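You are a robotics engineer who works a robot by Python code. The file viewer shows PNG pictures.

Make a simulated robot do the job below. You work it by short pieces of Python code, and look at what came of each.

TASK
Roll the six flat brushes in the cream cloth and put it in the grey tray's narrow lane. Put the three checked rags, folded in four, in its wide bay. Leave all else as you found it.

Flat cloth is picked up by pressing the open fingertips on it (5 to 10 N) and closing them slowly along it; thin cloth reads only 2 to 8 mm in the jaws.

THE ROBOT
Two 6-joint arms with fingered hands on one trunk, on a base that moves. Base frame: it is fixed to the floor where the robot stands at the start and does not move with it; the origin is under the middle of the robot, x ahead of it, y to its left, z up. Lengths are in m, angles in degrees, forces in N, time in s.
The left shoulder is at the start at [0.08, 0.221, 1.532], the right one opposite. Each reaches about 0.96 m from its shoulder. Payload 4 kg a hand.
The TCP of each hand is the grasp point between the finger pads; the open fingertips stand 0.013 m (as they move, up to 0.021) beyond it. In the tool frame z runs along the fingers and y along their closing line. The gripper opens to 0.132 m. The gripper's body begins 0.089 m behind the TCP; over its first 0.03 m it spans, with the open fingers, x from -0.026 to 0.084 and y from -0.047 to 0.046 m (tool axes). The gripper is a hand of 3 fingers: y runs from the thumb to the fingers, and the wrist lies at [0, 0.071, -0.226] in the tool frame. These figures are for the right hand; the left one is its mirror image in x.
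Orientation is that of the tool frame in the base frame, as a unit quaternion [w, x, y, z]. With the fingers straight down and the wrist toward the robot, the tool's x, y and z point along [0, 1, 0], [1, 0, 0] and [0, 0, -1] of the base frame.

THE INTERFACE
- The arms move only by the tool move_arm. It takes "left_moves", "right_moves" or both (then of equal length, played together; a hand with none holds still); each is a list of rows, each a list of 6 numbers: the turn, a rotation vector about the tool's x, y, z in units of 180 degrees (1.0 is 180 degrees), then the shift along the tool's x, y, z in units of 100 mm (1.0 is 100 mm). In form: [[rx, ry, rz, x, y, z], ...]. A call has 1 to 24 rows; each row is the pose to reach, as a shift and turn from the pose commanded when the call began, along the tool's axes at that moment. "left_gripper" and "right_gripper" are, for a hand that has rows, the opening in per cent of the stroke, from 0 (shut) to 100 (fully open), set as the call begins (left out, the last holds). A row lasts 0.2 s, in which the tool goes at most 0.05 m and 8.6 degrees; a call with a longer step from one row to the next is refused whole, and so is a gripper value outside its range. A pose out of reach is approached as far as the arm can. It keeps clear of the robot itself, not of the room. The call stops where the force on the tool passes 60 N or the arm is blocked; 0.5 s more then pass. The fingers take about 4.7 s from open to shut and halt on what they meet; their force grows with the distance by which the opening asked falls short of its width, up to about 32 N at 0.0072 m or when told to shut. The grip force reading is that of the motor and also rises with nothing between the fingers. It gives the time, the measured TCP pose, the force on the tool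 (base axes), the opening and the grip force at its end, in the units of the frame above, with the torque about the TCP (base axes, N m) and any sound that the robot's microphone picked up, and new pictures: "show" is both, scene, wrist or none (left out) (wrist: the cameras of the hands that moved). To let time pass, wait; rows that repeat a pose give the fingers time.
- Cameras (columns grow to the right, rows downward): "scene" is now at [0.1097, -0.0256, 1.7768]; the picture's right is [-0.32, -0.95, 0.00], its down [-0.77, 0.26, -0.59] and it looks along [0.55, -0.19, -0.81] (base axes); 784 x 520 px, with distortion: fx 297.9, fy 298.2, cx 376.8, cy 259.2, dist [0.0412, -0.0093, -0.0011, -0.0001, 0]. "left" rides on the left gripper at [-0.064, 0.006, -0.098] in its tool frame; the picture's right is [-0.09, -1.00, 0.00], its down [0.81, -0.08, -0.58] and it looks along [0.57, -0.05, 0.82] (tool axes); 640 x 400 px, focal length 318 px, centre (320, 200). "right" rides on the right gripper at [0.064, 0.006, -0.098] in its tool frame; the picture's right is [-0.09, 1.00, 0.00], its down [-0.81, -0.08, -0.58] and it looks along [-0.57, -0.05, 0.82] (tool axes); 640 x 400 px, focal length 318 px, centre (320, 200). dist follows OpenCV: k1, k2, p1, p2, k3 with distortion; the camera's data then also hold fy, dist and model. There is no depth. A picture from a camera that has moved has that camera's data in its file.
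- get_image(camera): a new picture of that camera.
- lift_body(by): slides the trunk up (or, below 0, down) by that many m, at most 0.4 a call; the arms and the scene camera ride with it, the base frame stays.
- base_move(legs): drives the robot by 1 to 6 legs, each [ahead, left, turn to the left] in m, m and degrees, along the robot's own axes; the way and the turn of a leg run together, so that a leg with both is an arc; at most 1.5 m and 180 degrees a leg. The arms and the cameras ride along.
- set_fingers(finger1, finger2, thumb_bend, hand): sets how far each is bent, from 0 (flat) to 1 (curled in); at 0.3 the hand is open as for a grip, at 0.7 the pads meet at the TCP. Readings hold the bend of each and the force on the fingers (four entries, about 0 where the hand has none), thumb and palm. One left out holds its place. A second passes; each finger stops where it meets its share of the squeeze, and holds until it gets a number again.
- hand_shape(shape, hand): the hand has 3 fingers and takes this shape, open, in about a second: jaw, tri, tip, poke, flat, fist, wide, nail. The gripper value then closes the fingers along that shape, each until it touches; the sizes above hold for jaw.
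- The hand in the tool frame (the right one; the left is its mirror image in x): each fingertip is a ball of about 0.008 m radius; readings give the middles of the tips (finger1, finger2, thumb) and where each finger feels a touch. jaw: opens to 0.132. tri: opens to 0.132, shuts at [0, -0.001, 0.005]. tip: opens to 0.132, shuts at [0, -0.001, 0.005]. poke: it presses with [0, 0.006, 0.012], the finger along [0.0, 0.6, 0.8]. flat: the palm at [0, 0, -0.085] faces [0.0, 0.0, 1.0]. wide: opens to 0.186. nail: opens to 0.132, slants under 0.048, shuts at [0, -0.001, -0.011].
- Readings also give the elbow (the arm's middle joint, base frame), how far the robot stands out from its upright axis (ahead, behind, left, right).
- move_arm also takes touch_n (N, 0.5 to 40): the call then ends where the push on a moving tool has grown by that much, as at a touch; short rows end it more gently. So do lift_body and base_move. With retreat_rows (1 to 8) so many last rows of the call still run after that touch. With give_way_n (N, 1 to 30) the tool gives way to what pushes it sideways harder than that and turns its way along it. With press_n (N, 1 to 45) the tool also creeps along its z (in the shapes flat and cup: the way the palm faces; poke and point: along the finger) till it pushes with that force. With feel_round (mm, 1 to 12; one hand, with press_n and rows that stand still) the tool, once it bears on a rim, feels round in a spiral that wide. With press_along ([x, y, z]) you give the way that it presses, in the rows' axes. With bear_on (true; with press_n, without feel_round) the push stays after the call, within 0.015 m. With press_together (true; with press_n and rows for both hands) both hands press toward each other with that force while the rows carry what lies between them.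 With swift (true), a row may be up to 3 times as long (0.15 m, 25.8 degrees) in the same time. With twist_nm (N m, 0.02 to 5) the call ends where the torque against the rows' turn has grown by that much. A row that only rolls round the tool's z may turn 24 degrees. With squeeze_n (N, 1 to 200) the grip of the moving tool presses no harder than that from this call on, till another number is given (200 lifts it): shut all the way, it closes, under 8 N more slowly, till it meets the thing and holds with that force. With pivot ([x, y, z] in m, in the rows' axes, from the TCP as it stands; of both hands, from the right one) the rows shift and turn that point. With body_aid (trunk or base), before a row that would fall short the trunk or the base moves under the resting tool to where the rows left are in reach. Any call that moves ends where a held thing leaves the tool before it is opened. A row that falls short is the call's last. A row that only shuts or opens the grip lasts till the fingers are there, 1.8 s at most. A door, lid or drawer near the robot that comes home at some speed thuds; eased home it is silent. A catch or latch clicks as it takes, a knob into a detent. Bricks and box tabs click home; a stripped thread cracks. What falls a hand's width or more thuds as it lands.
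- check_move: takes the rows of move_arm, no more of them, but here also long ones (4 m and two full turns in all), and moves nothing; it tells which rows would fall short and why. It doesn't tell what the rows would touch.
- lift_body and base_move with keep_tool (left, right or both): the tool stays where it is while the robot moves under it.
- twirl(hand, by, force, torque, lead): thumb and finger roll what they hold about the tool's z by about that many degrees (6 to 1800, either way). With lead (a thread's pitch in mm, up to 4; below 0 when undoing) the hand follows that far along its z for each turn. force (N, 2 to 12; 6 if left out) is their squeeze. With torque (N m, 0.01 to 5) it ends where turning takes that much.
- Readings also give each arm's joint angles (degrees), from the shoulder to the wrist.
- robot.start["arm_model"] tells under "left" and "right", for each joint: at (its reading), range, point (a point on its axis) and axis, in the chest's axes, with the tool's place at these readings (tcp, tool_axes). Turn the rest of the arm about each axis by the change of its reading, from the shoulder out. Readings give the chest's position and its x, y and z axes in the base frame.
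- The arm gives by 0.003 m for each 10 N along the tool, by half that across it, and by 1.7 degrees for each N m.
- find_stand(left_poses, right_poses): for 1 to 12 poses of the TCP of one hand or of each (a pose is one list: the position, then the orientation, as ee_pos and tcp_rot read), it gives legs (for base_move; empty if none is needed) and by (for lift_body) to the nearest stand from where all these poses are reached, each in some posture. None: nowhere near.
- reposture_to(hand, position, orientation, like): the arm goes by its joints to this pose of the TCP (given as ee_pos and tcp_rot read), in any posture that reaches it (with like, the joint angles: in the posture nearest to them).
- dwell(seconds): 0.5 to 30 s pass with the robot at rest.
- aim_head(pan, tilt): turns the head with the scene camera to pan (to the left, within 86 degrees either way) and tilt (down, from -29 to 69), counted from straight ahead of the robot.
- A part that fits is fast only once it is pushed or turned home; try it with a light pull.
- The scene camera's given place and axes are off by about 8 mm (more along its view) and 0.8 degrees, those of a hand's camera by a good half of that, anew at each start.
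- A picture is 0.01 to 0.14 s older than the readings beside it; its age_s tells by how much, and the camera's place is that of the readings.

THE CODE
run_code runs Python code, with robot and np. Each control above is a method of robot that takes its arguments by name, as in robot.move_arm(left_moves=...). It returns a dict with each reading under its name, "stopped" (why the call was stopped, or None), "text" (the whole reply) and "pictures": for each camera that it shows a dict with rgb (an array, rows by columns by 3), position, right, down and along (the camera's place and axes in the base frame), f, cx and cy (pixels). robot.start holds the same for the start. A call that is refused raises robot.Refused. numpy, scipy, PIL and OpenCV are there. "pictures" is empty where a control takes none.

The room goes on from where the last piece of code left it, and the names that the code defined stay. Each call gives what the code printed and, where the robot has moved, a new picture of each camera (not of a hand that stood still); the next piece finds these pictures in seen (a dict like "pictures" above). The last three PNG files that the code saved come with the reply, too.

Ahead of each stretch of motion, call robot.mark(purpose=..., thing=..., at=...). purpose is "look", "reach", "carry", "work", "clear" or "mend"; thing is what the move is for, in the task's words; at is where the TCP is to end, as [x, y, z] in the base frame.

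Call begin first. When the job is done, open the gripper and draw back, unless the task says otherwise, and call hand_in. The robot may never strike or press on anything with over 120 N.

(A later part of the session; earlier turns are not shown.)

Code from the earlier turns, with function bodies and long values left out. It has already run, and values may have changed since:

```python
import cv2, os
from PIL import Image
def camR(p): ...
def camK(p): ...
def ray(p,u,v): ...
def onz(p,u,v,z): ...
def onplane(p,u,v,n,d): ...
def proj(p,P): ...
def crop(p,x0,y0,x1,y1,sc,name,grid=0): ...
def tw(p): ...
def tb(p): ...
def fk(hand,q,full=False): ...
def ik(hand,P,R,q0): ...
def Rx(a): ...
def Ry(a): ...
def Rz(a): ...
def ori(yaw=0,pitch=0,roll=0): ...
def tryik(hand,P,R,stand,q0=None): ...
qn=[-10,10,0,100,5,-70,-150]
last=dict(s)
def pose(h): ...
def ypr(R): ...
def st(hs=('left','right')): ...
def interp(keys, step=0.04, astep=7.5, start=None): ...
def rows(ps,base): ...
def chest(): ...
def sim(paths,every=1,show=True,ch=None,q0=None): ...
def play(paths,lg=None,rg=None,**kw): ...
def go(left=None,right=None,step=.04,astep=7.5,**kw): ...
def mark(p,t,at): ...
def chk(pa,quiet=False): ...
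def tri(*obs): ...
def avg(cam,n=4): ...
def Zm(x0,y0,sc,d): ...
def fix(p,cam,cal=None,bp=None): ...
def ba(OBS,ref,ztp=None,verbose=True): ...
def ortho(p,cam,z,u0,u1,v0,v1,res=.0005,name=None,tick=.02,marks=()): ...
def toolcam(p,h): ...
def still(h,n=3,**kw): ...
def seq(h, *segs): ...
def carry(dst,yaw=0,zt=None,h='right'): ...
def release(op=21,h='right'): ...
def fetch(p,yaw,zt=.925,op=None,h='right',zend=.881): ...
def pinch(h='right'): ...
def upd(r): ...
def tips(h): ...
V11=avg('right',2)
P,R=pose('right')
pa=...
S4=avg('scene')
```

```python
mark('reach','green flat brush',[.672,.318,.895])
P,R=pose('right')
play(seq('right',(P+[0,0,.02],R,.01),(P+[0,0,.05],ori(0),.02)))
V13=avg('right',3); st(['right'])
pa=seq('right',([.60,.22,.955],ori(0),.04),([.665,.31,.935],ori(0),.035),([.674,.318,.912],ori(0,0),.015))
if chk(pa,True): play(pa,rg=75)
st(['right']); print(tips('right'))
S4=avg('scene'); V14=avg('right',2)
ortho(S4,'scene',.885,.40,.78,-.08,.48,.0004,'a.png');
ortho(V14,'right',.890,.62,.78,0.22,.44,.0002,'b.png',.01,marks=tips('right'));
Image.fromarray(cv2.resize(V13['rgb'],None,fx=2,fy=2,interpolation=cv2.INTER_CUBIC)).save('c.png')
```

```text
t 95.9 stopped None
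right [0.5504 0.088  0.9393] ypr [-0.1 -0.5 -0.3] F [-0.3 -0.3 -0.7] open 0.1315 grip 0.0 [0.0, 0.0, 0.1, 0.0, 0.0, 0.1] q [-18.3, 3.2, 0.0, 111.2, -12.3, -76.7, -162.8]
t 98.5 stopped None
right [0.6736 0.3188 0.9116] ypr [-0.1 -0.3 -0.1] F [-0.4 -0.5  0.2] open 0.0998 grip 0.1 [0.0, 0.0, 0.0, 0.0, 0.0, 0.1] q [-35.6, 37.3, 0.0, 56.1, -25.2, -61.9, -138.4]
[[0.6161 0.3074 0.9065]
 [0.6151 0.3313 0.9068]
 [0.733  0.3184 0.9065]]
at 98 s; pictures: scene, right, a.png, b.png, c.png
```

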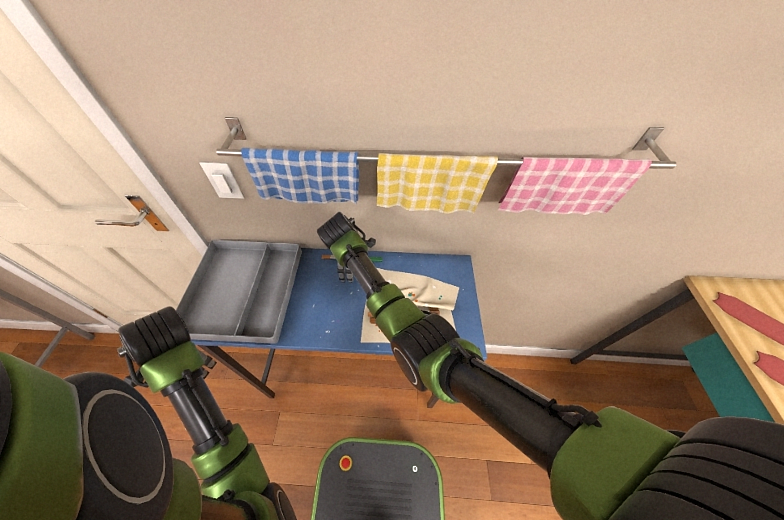

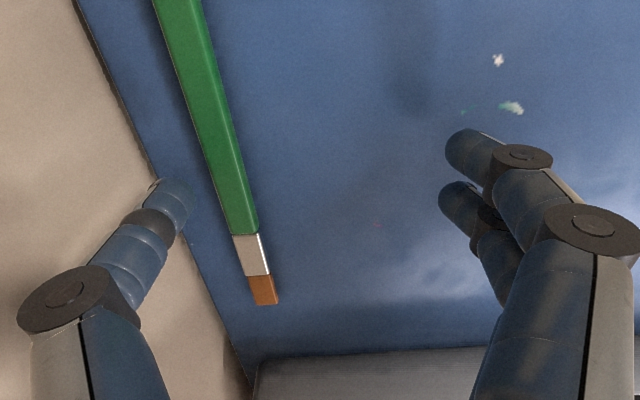

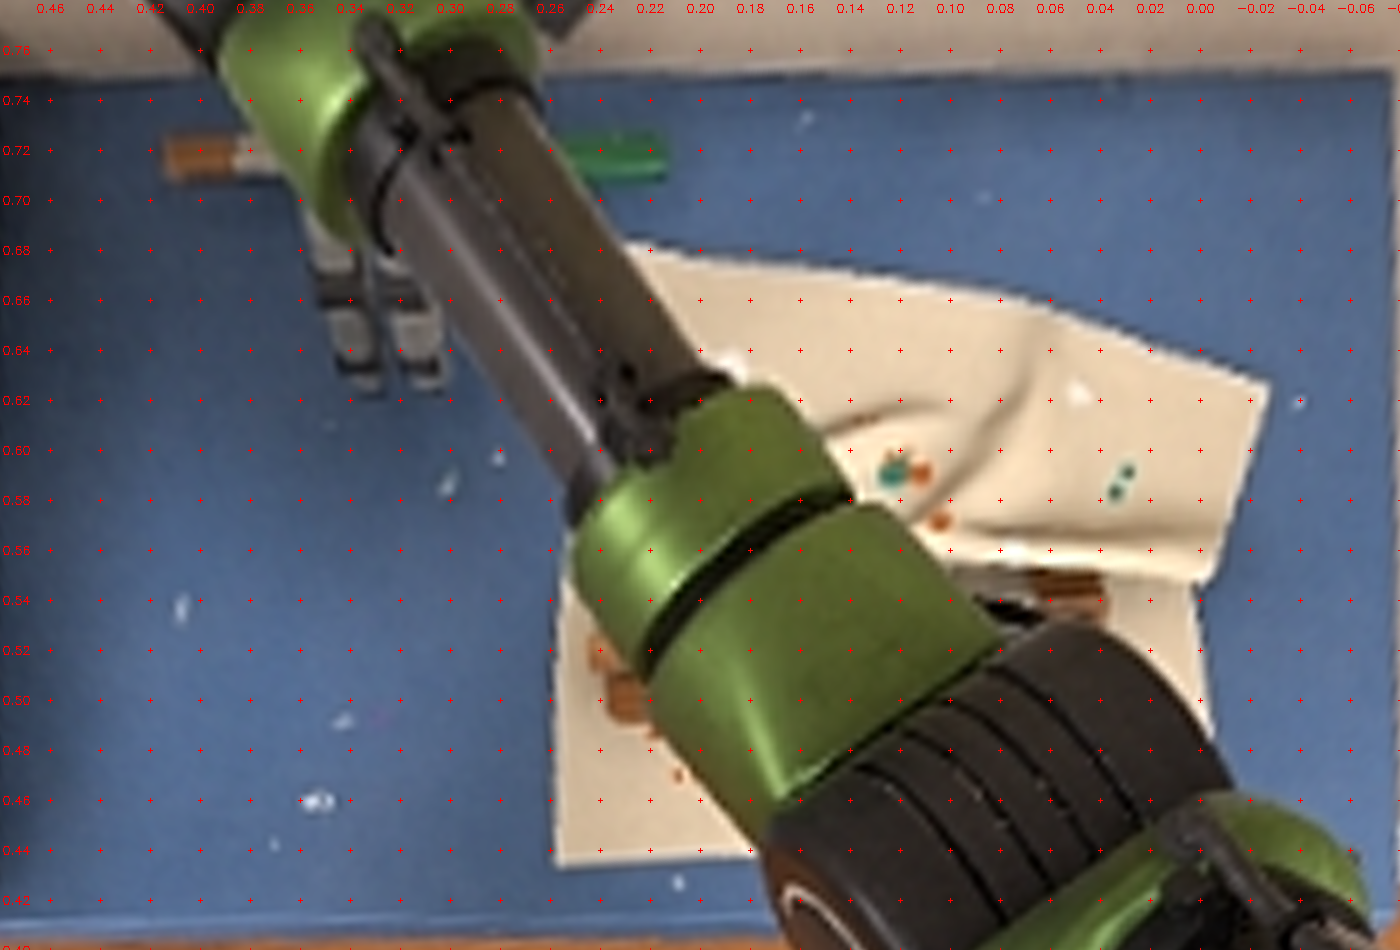

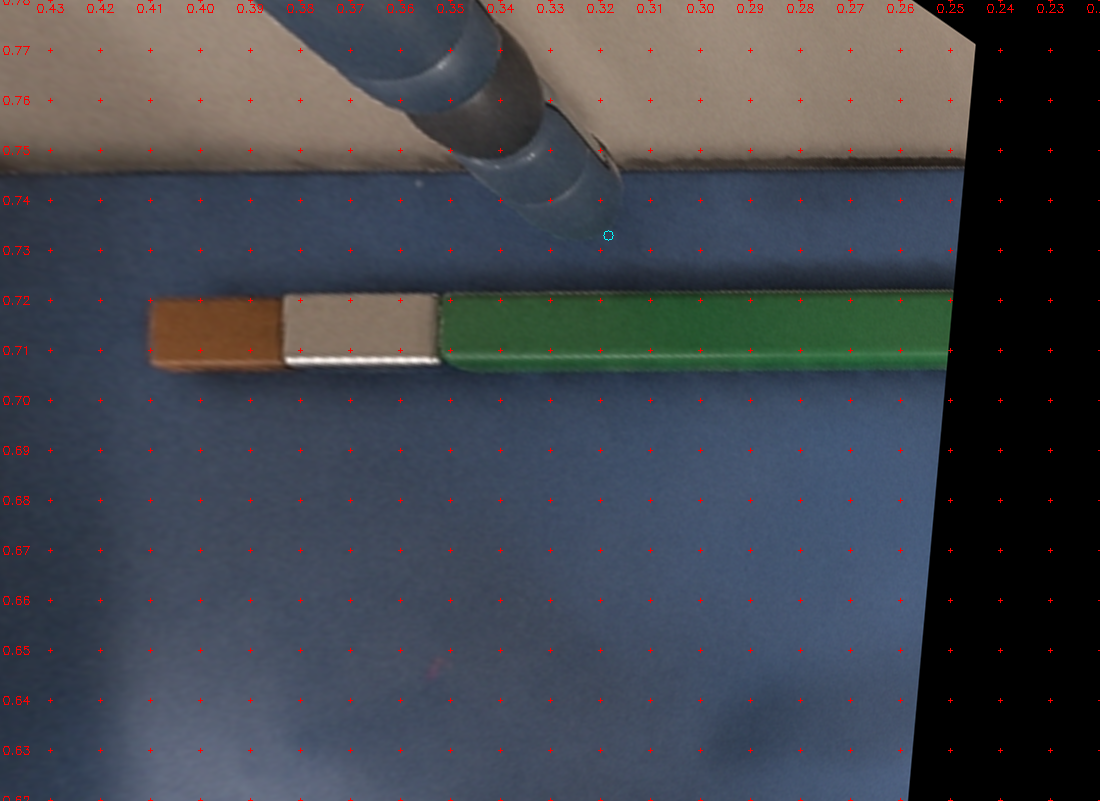

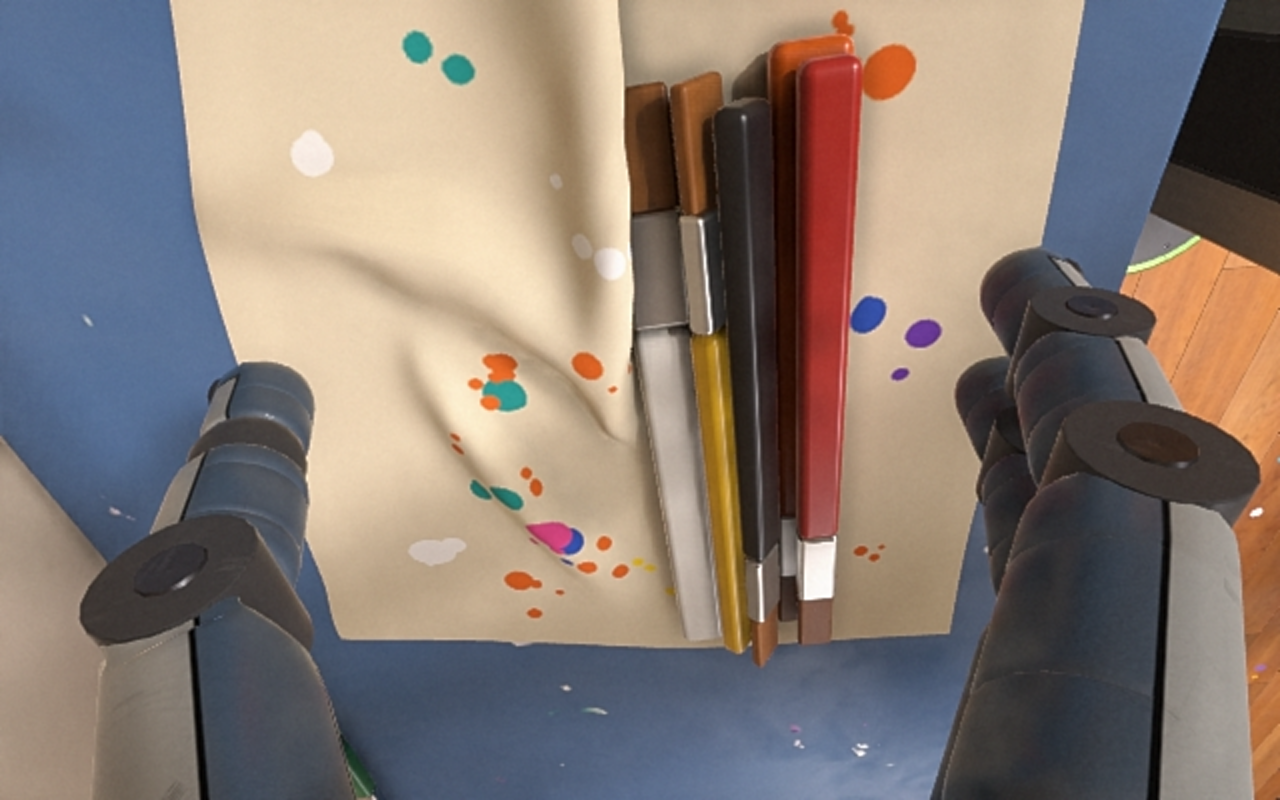

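```python
mark('work','green flat brush',[.636,.318,.894])
pa=seq('right',([.6738,.318,.894],ori(0,-.8)),) if False else seq('right',([.6738,.318,.894],ori(0,-.8),.009),([.636,.318,.894],ori(0,-.8),.008),([.640,.318,.915],ori(0,0),.011))
if chk(pa,True): play(pa)
st(['right'])
V14=avg('right',2)
ortho(V14,'right',.890,.60,.78,0.20,.44,.0002,'b.png',.01);
```

```text
t 100.7 stopped None
right [0.6396 0.3174 0.9143] ypr [ 0.4  0.  -0.2] F [-0.  -0.5 -0.4] open 0.096 grip 0.0 [0.0, 0.1, 0.1, 0.0, 0.0, 0.1] q [-37.5, 31.4, 0.0, 66.5, -25.3, -66.3, -139.0]
at 101 s; pictures: scene, right, b.png
```

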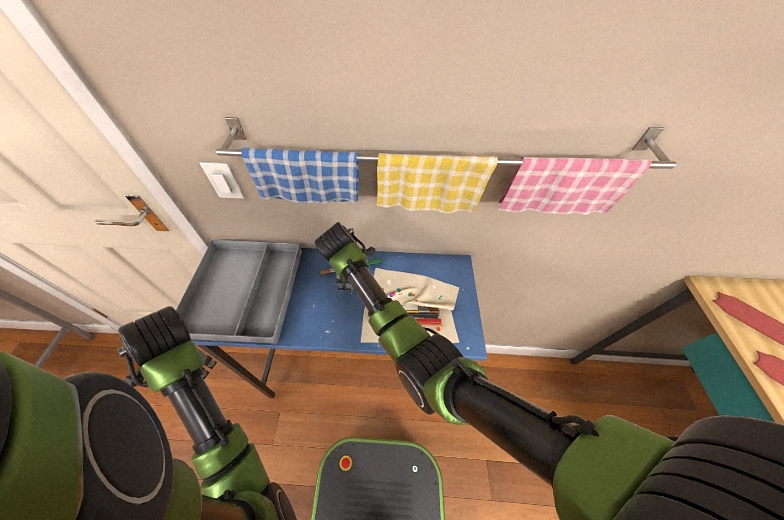

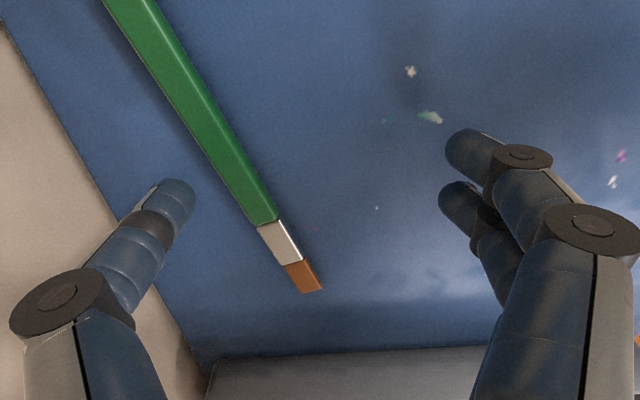

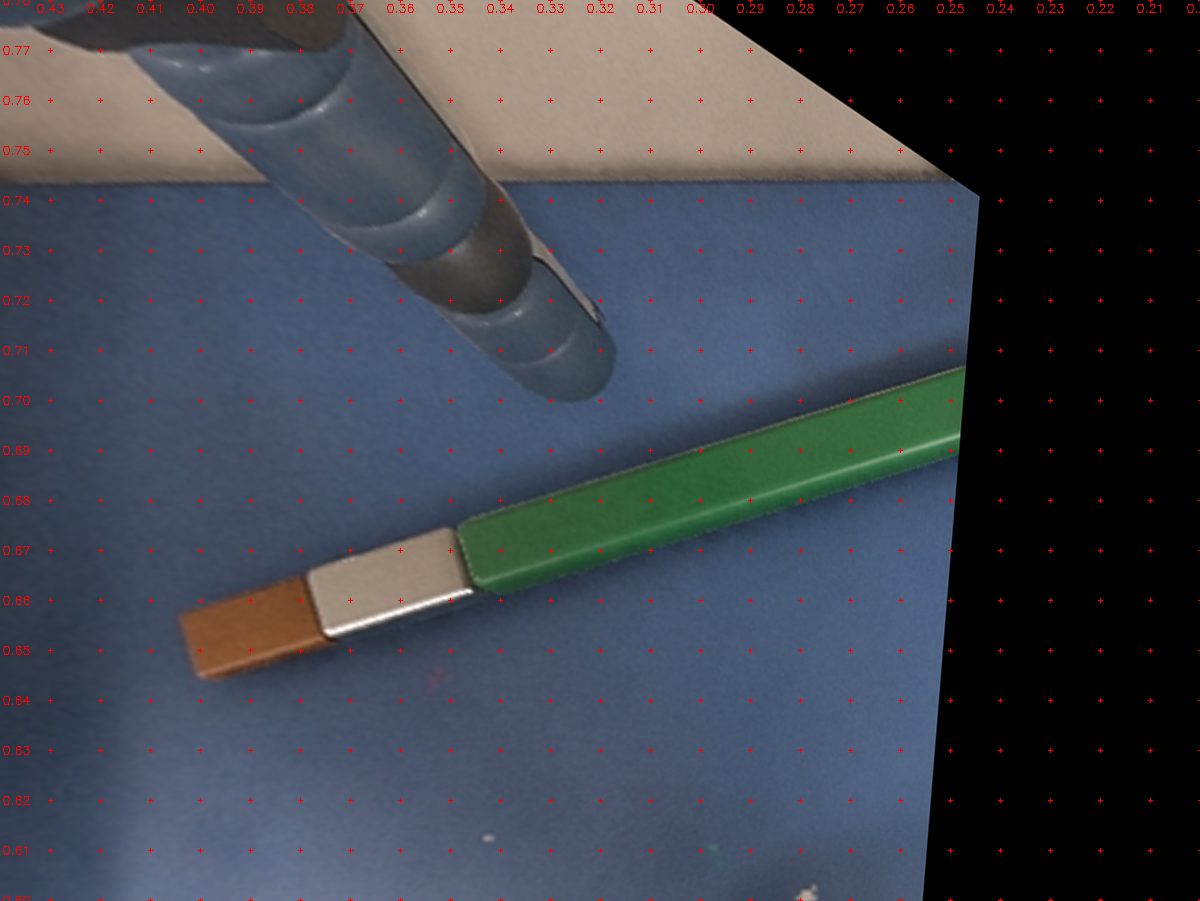

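```python
mark('reach','green flat brush',[.679,.310,.878])
upd(robot.hand_shape(shape='nail',hand='right'))
pa=seq('right',([.645,.316,.915],ori(8),.0014),([.668,.312,.907],ori(17),.005),([.6792,.3102,.897],ori(17),.006),([.6792,.3102,.881],ori(17),.008))
print(len(pa['right']))
if chk(pa,True): play(pa,rg=18)
st(['right'])
```

```text
15
t 105.2 stopped None
right [0.6794 0.3107 0.8821] ypr [16.9 -0.2 -0.1] F [-0.1 -0.7 -0.3] open 0.0234 grip 0.0 [0.0, 0.0, 0.0, 0.1, 0.1, 0.0] q [-32.9, 35.8, 0.0, 53.8, -13.2, -51.4, -159.1]
at 105 s; pictures: scene, right
```

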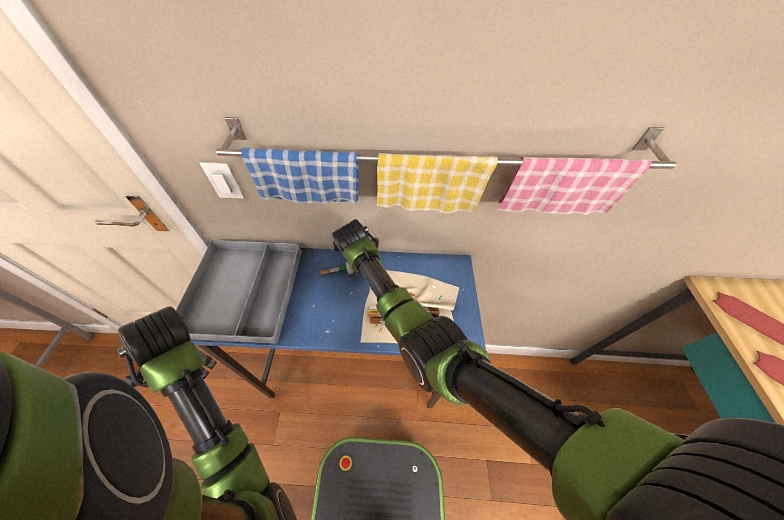

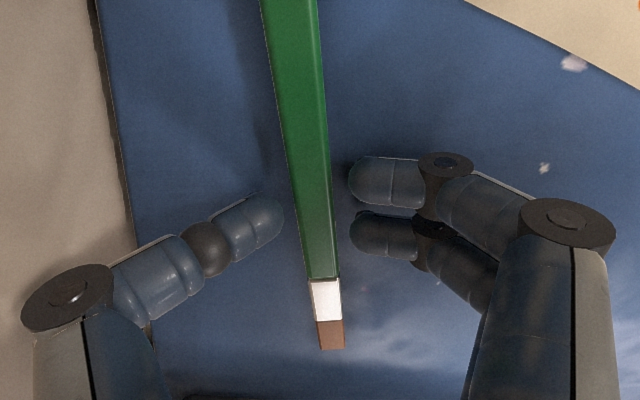

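```python
ortho(V13,'right',.895,.42,.70,-.02,.28,.00025,'a.png',.01);
if pinch():
    mark('carry','green flat brush',[.54,.135,.905])
    P,R=pose('right')
    pa=seq('right',(P+[0,0,.016],R,.008),([.665,.29,.925],ori(15),.025),([.555,.15,.935],ori(3),.04),([.541,.136,.916],ori(3),.012))
    if chk(pa,True): play(pa)
    st(['right']); V15=avg('right',2)
    ortho(V15,'right',.895,.46,.64,.05,.28,.0002,'b.png',.01);
```

```text
t 107.8 stopped None
right [0.6796 0.3107 0.8773] ypr [16.8 -0.  -0. ] F [-0.  -0.8  3.3] open 0.0134 grip 5.0 [2.4, 2.3, 0.0, 0.1, 6.0, 0.0] q [-32.8, 35.9, 0.0, 52.7, -13.4, -50.4, -158.8]
t 110.8 stopped None
right [0.5407 0.135  0.9141] ypr [ 3.  -0.2  0.1] F [ 0.1 -0.8 -0.3] open 0.0128 grip 4.9 [1.9, 1.9, 0.0, 0.0, 3.6, 0.1] q [-24.6, 2.9, 0.0, 107.1, -14.3, -72.6, -158.6]
at 111 s; pictures: scene, right, a.png, b.png
```

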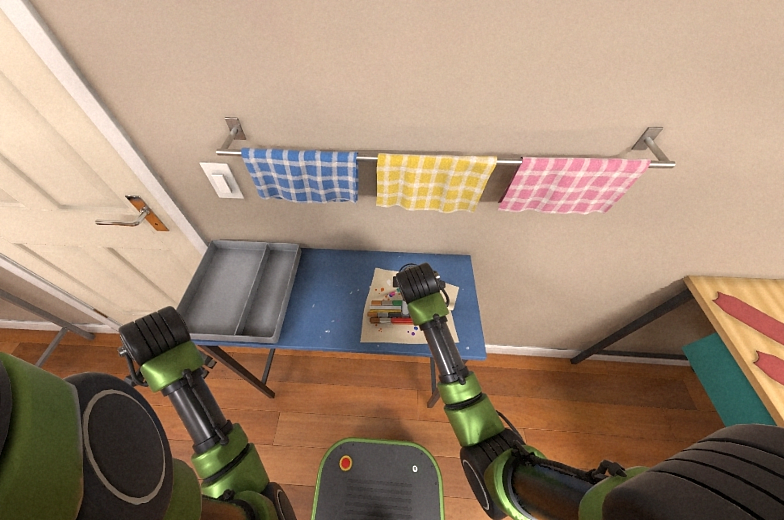

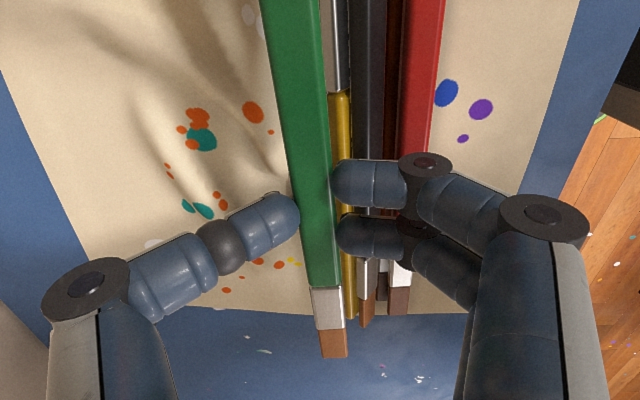

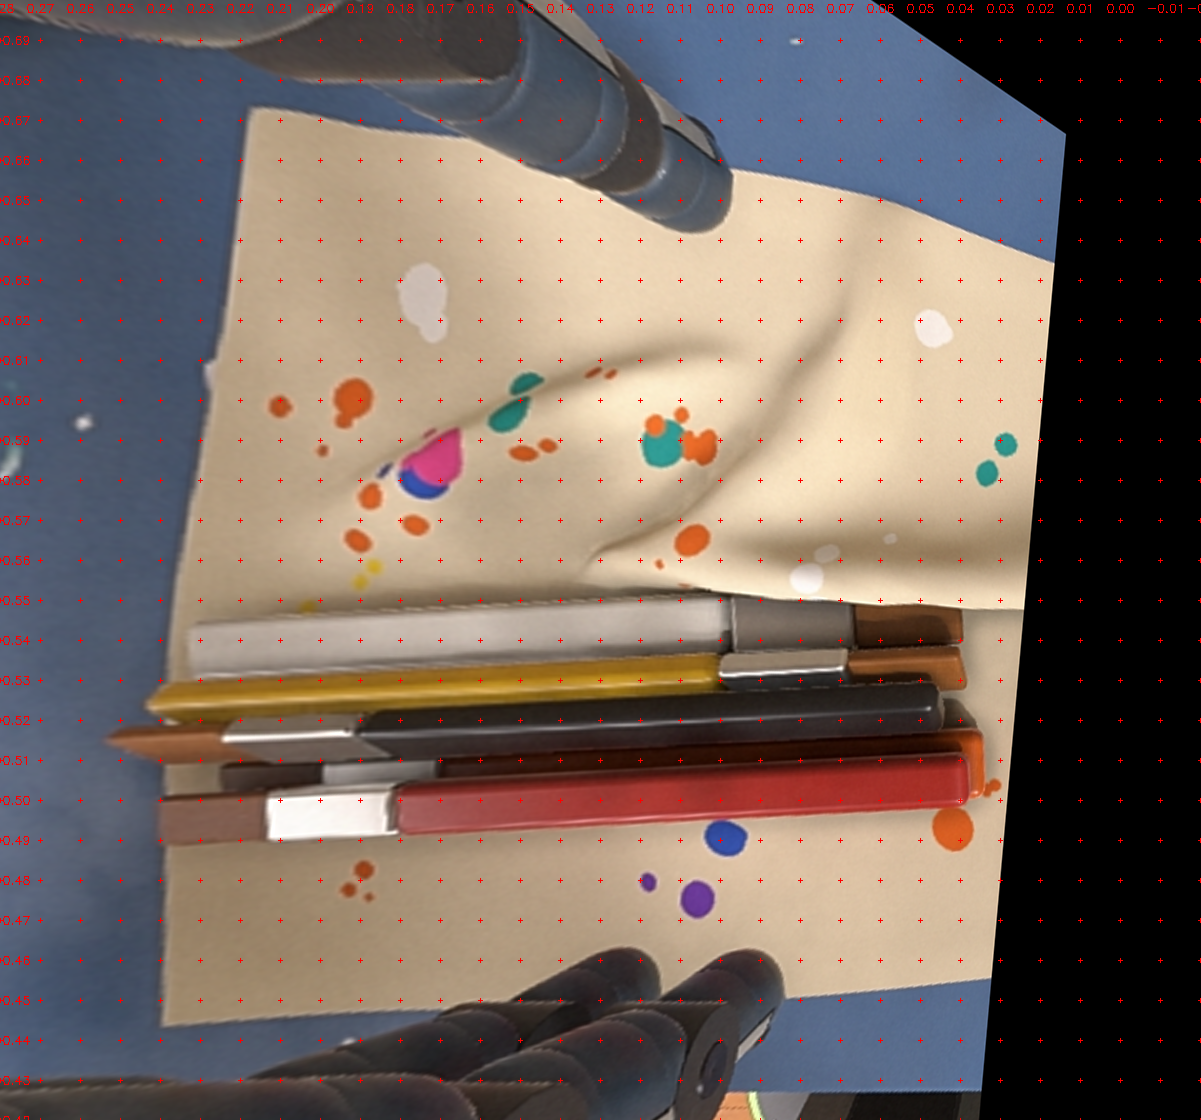

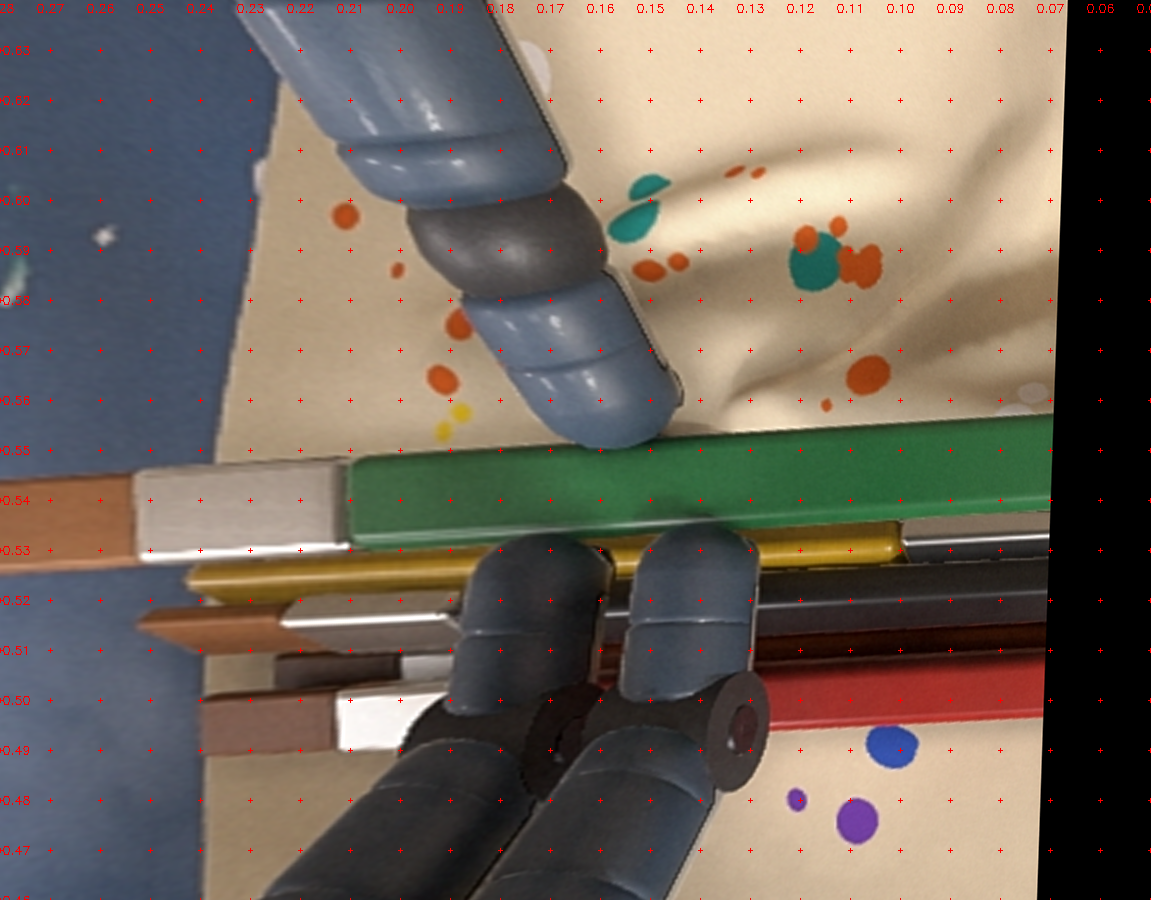

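```python
go(right=[(np.array([.5395,.134,.9035]),ori(2.7,-6))],step=.006); st(['right'])
mark('clear','green flat brush',[.53,.10,.95])
release(15); V16=avg('right',2)
ortho(V16,'right',.90,.46,.64,.05,.28,.0002,'b.png',.01);
```

```text
t 111.8 stopped None
right [0.5397 0.1341 0.9035] ypr [ 2.8 -5.7 -0.1] F [ 0.9 -0.7 -0.3] open 0.0128 grip 4.4 [1.9, 1.9, 0.0, 0.0, 3.7, 0.0] q [-23.3, 5.5, 0.0, 103.2, -11.5, -76.2, -159.8]
at 113 s; pictures: scene, right, b.png
```

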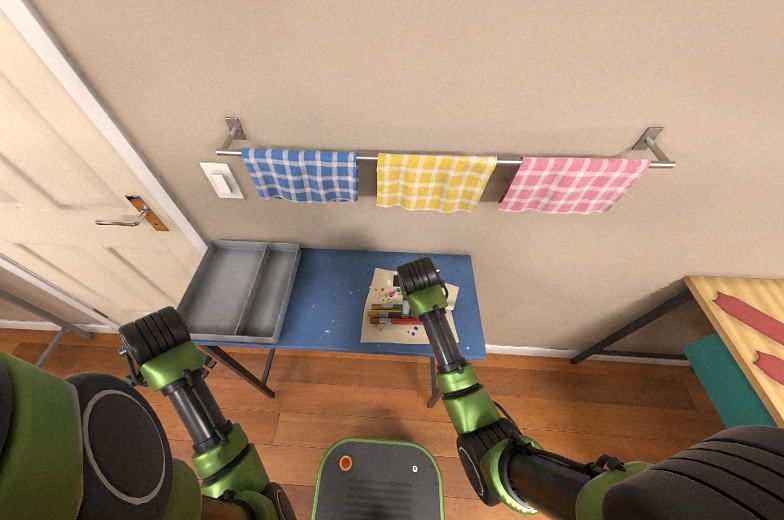

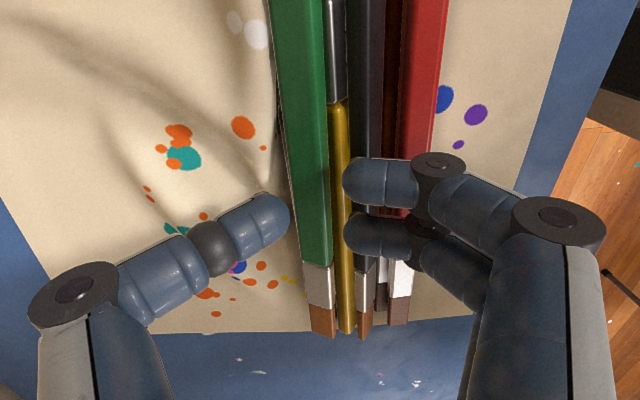

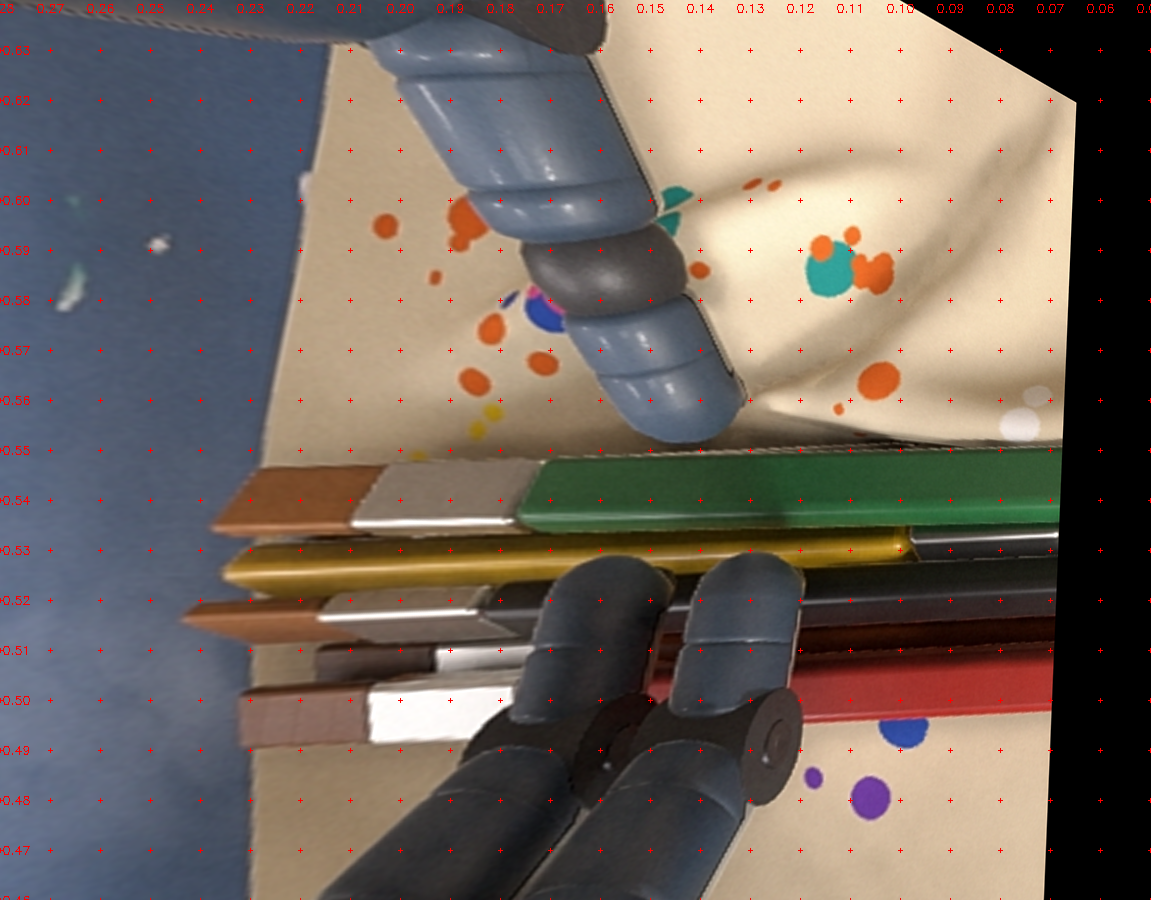

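```python
def seq2(*segs):
    # segs: ((Pl,Rl),(Pr,Rr),step)
    out={'left':[],'right':[]}; cur={h:pose(h) for h in out}
    for l,r_,stp in segs:
        k={'left':[(np.array(l[0],float),l[1])],'right':[(np.array(r_[0],float),r_[1])]}
        p=interp(k,stp,7.5,cur)
        for h in out: out[h]+=p[h]; cur[h]=k[h][0]
    return out
# preview of the fold's end poses
for h,v,y in (('right',.054,-4),('left',.195,3)):
    for u,z,p in ((.455,.893,0),(.48,.925,-15),(.535,.92,-35)):
        print(h,*tryik(h,(u,v,z),ori(y,p),chest()[0],qn))
P,R=pose('right')
play(seq('right',(P+[0,0,.02],R,.01),([.51,.115,.95],ori(0,0),.03)))
upd(robot.hand_shape(shape='jaw',hand='right'))
mark('reach','cream cloth',[.462,.054,.90])
pa=seq2((([.38,.42,.985],ori(35)),([.49,.09,.955],ori(-2)),.035),(([.44,.23,.95],ori(5)),([.465,.062,.94],ori(-4)),.025),(([.450,.195,.915],ori(3)),([.458,.054,.915],ori(-4)),.013))
print(len(pa['left']))
if chk(pa,True): play(pa,lg=20,rg=20)
st()
Vl=avg('left',3);Vr=avg('right',3);S5=avg('scene')
ortho(Vl,'left',.881,.40,.60,.05,.30,.0002,'a.png',.01,marks=tips('left'));
ortho(Vr,'right',.881,.40,.60,-.04,.21,.0002,'b.png',.01,marks=tips('right'));
```

```text
right [ -19.  -14.    0.  120.  -15.  -69. -157.] 0.0 elb [ 0.06 -0.05  1.06] wr [0.38 0.06 1.12]
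right [ -14.    0.    0.  113.   -8.  -90. -164.] 0.0 elb [ 0.15 -0.02  1.06] wr [0.47 0.06 1.16]
right [ -11.   20.    0.   85.   -3. -101. -167.] 0.0 elb [ 0.27 -0.    1.09] wr [0.61 0.06 1.15]
left [ -39.   -4.    0.  111.  -26.  -76. -139.] 0.0 elb [0.12 0.4  1.06] wr [0.38 0.19 1.12]
left [ -31.    8.    0.  105.  -14.  -92. -149.] 0.0 elb [0.19 0.36 1.07] wr [0.47 0.19 1.16]
left [ -24.   26.    0.   76.   -4.  -98. -155.] 0.0 elb [0.29 0.33 1.11] wr [0.61 0.19 1.15]
20
t 120.6 stopped None
left [0.4503 0.1945 0.9156] ypr [3.  0.1 0.1] F [-0.5  0.1 -0.2] open 0.0269 grip 0.0 [0.0, 0.0, 0.0, 0.1, 0.0, 0.1] q [-39.6, -4.3, 0.0, 115.1, -26.3, -80.1, -140.3]
right [0.4585 0.0547 0.9149] ypr [-4.2  0.2  0. ] F [-0.2 -0.5 -0.3] open 0.0269 grip 0.1 [0.0, 0.0, 0.1, 0.0, 0.0, 0.0] q [-18.8, -12.9, 0.0, 123.2, -15.5, -73.0, -157.2]
at 121 s; pictures: scene, right, left, a.png, b.png
```

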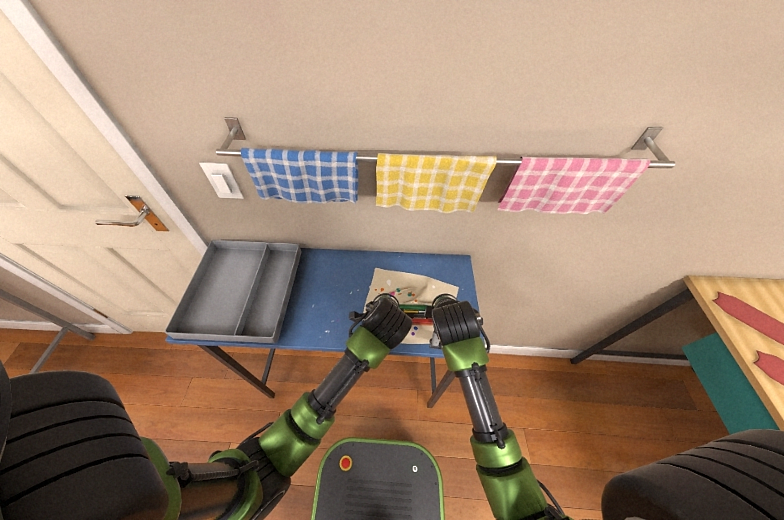

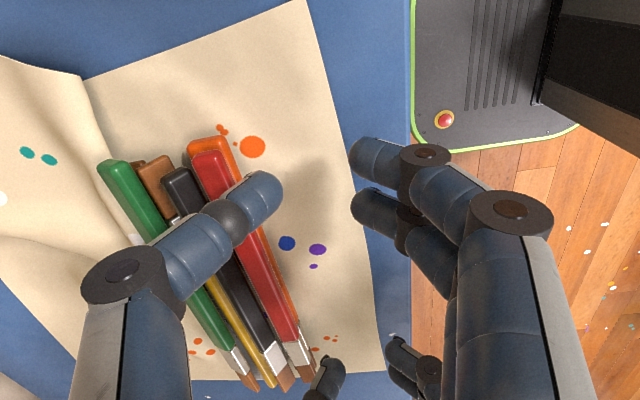

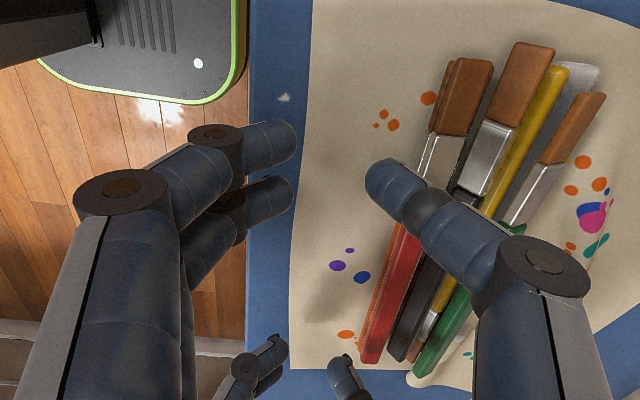

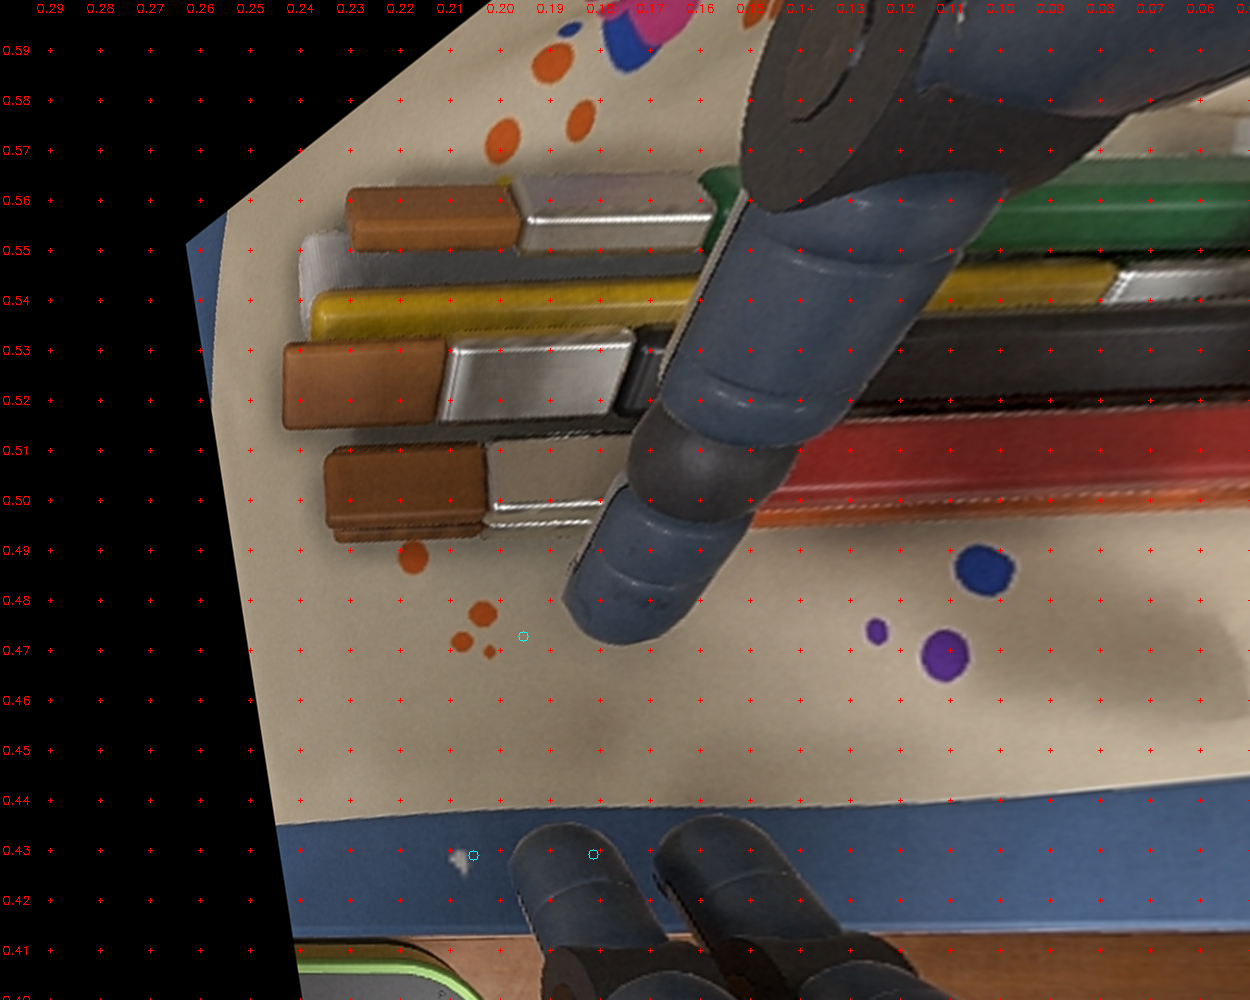

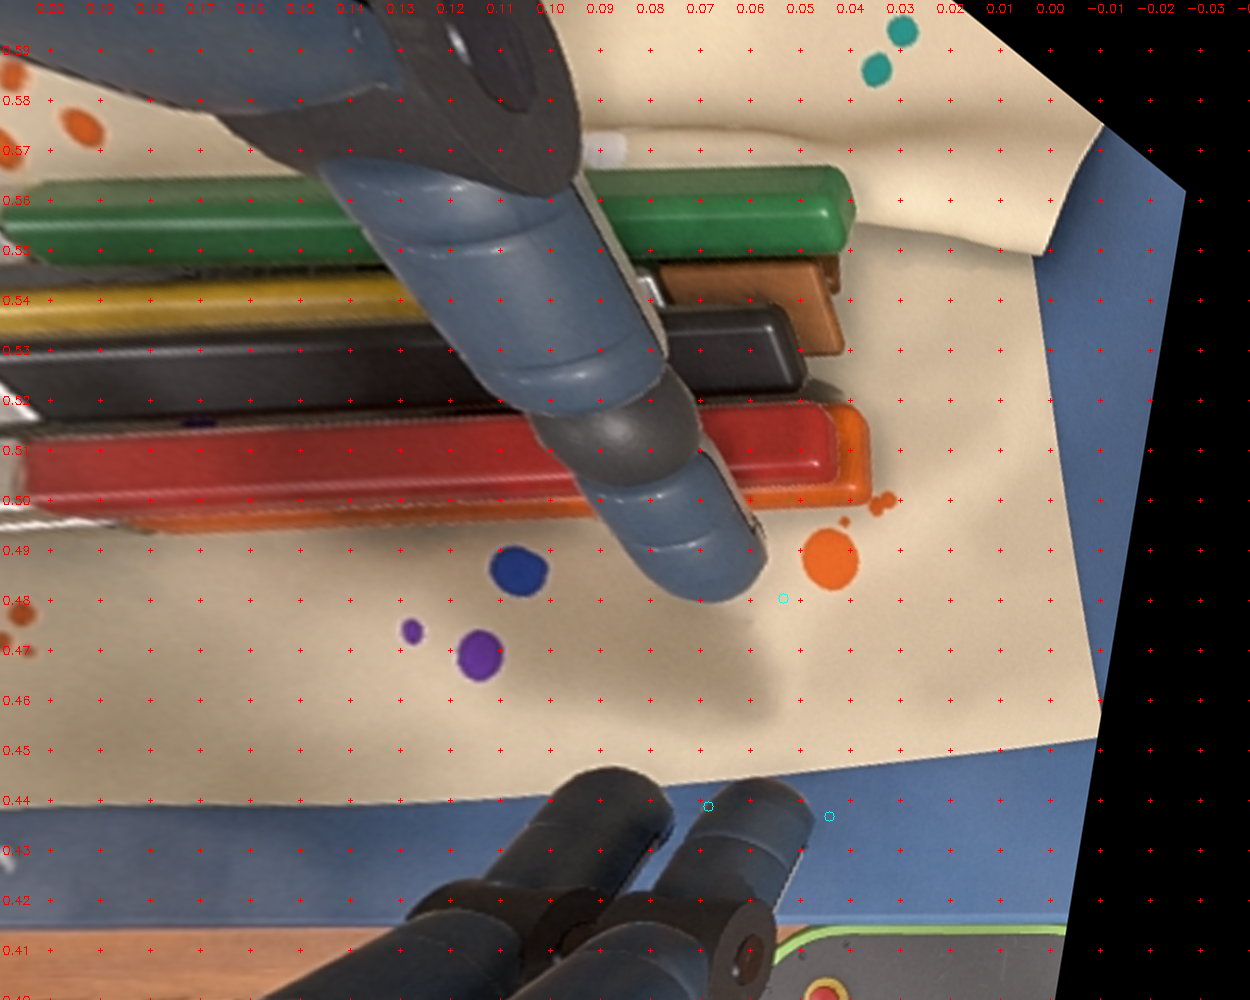

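```python
pa=seq2((([.4525,.195,.897],ori(3,-3.5)),([.460,.054,.897],ori(-4,-3.5)),.007))
if chk(pa,True): play(pa)
still(['left','right'],5,press_n=7); st(); print(tips('left'),tips('right'))
Va=avg('right',1)
still(['left','right'],7,press_n=7,left_gripper=0,right_gripper=0,squeeze_n=20); st(); print(tips('left'),tips('right'))
Image.fromarray(Va['rgb']).save('a.png')
```

```text
t 123.3 stopped None
left [0.4526 0.1947 0.8957] ypr [ 3.  -3.1 -0.1] F [-0.5 -0.9  8.1] open 0.0269 grip 0.1 [0.1, 0.1, 0.0, 0.0, 2.4, 0.1] q [-37.8, -3.1, 0.0, 111.0, -23.4, -79.2, -141.0]
right [0.4606 0.0539 0.8958] ypr [-3.9 -2.8 -0.1] F [ 0.5 -0.4  9. ] open 0.0253 grip 0.1 [0.1, 0.0, 0.0, 0.1, 4.1, 0.1] q [-17.7, -11.2, 0.0, 118.9, -13.8, -73.1, -158.4]
[[0.431  0.2056 0.8918]
 [0.4313 0.1816 0.892 ]
 [0.4749 0.1956 0.8902]] [[0.4388 0.0433 0.8928]
 [0.4406 0.0675 0.8915]
 [0.4819 0.0529 0.8912]]
t 126.0 stopped None
left [0.4518 0.1951 0.8943] ypr [ 3.  -3.5 -0. ] F [-1.1  0.4  7. ] open 0.0 grip 19.9 [0.1, 0.0, 0.0, 0.0, 0.0, 0.0] q [-37.7, -3.0, 0.0, 110.7, -23.3, -79.4, -141.0]
right [0.4596 0.0541 0.8944] ypr [-3.9 -3.3 -0.2] F [-0.6 -1.3  6.8] open 0.0 grip 19.7 [0.0, 0.0, 0.0, 0.0, 0.1, 0.0] q [-17.7, -11.1, 0.0, 118.7, -13.7, -73.4, -158.5]
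[[0.4505 0.2069 0.889 ]
 [0.4519 0.1833 0.889 ]
 [0.4543 0.1954 0.8908]] [[0.4579 0.0421 0.8886]
 [0.459  0.0662 0.8896]
 [0.4611 0.0542 0.8913]]
at 126 s; pictures: scene, right, left, a.png
```

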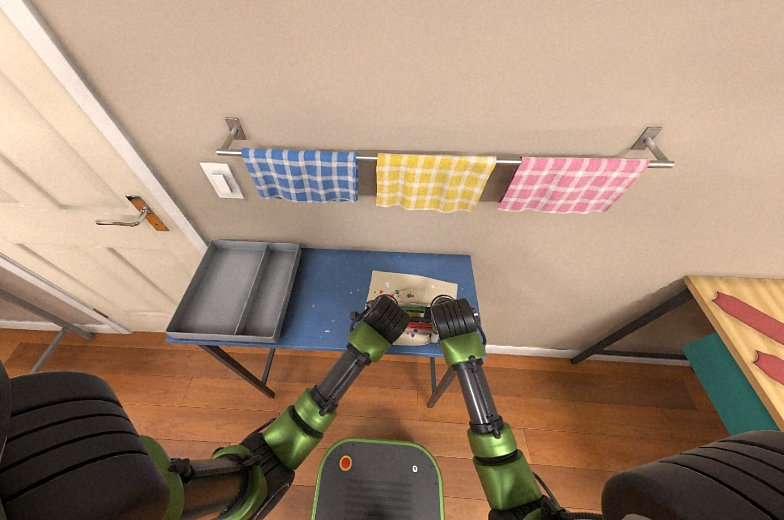

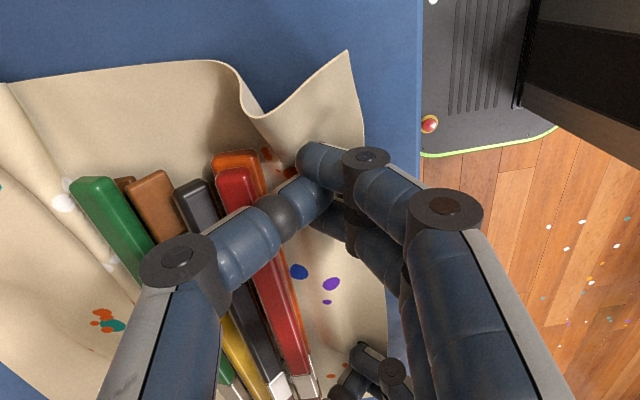

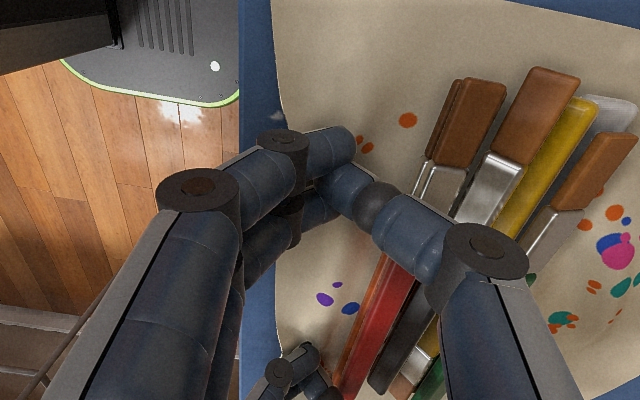

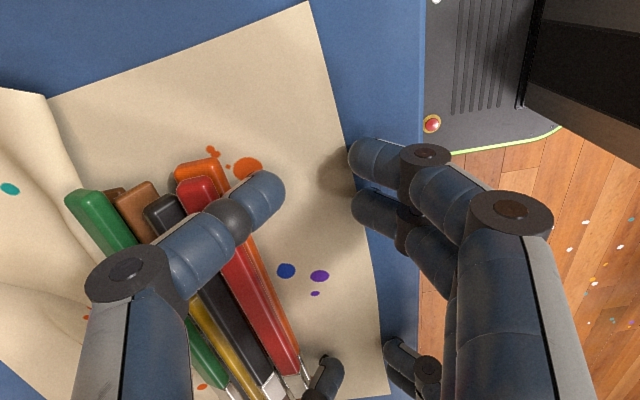

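```python
Vl=avg('left',3);Vr=avg('right',3);S5=avg('scene')
ortho(Vl,'left',.881,.40,.60,.05,.30,.0002,'a.png',.01,marks=tips('left'));
crop(Vr,140,30,440,400,3,'b.png',20)
ortho(S5,'scene',.881,.38,.74,-.08,.32,.0004,'c.png');
```

```text
at 126 s; pictures: a.png, b.png, c.png
```

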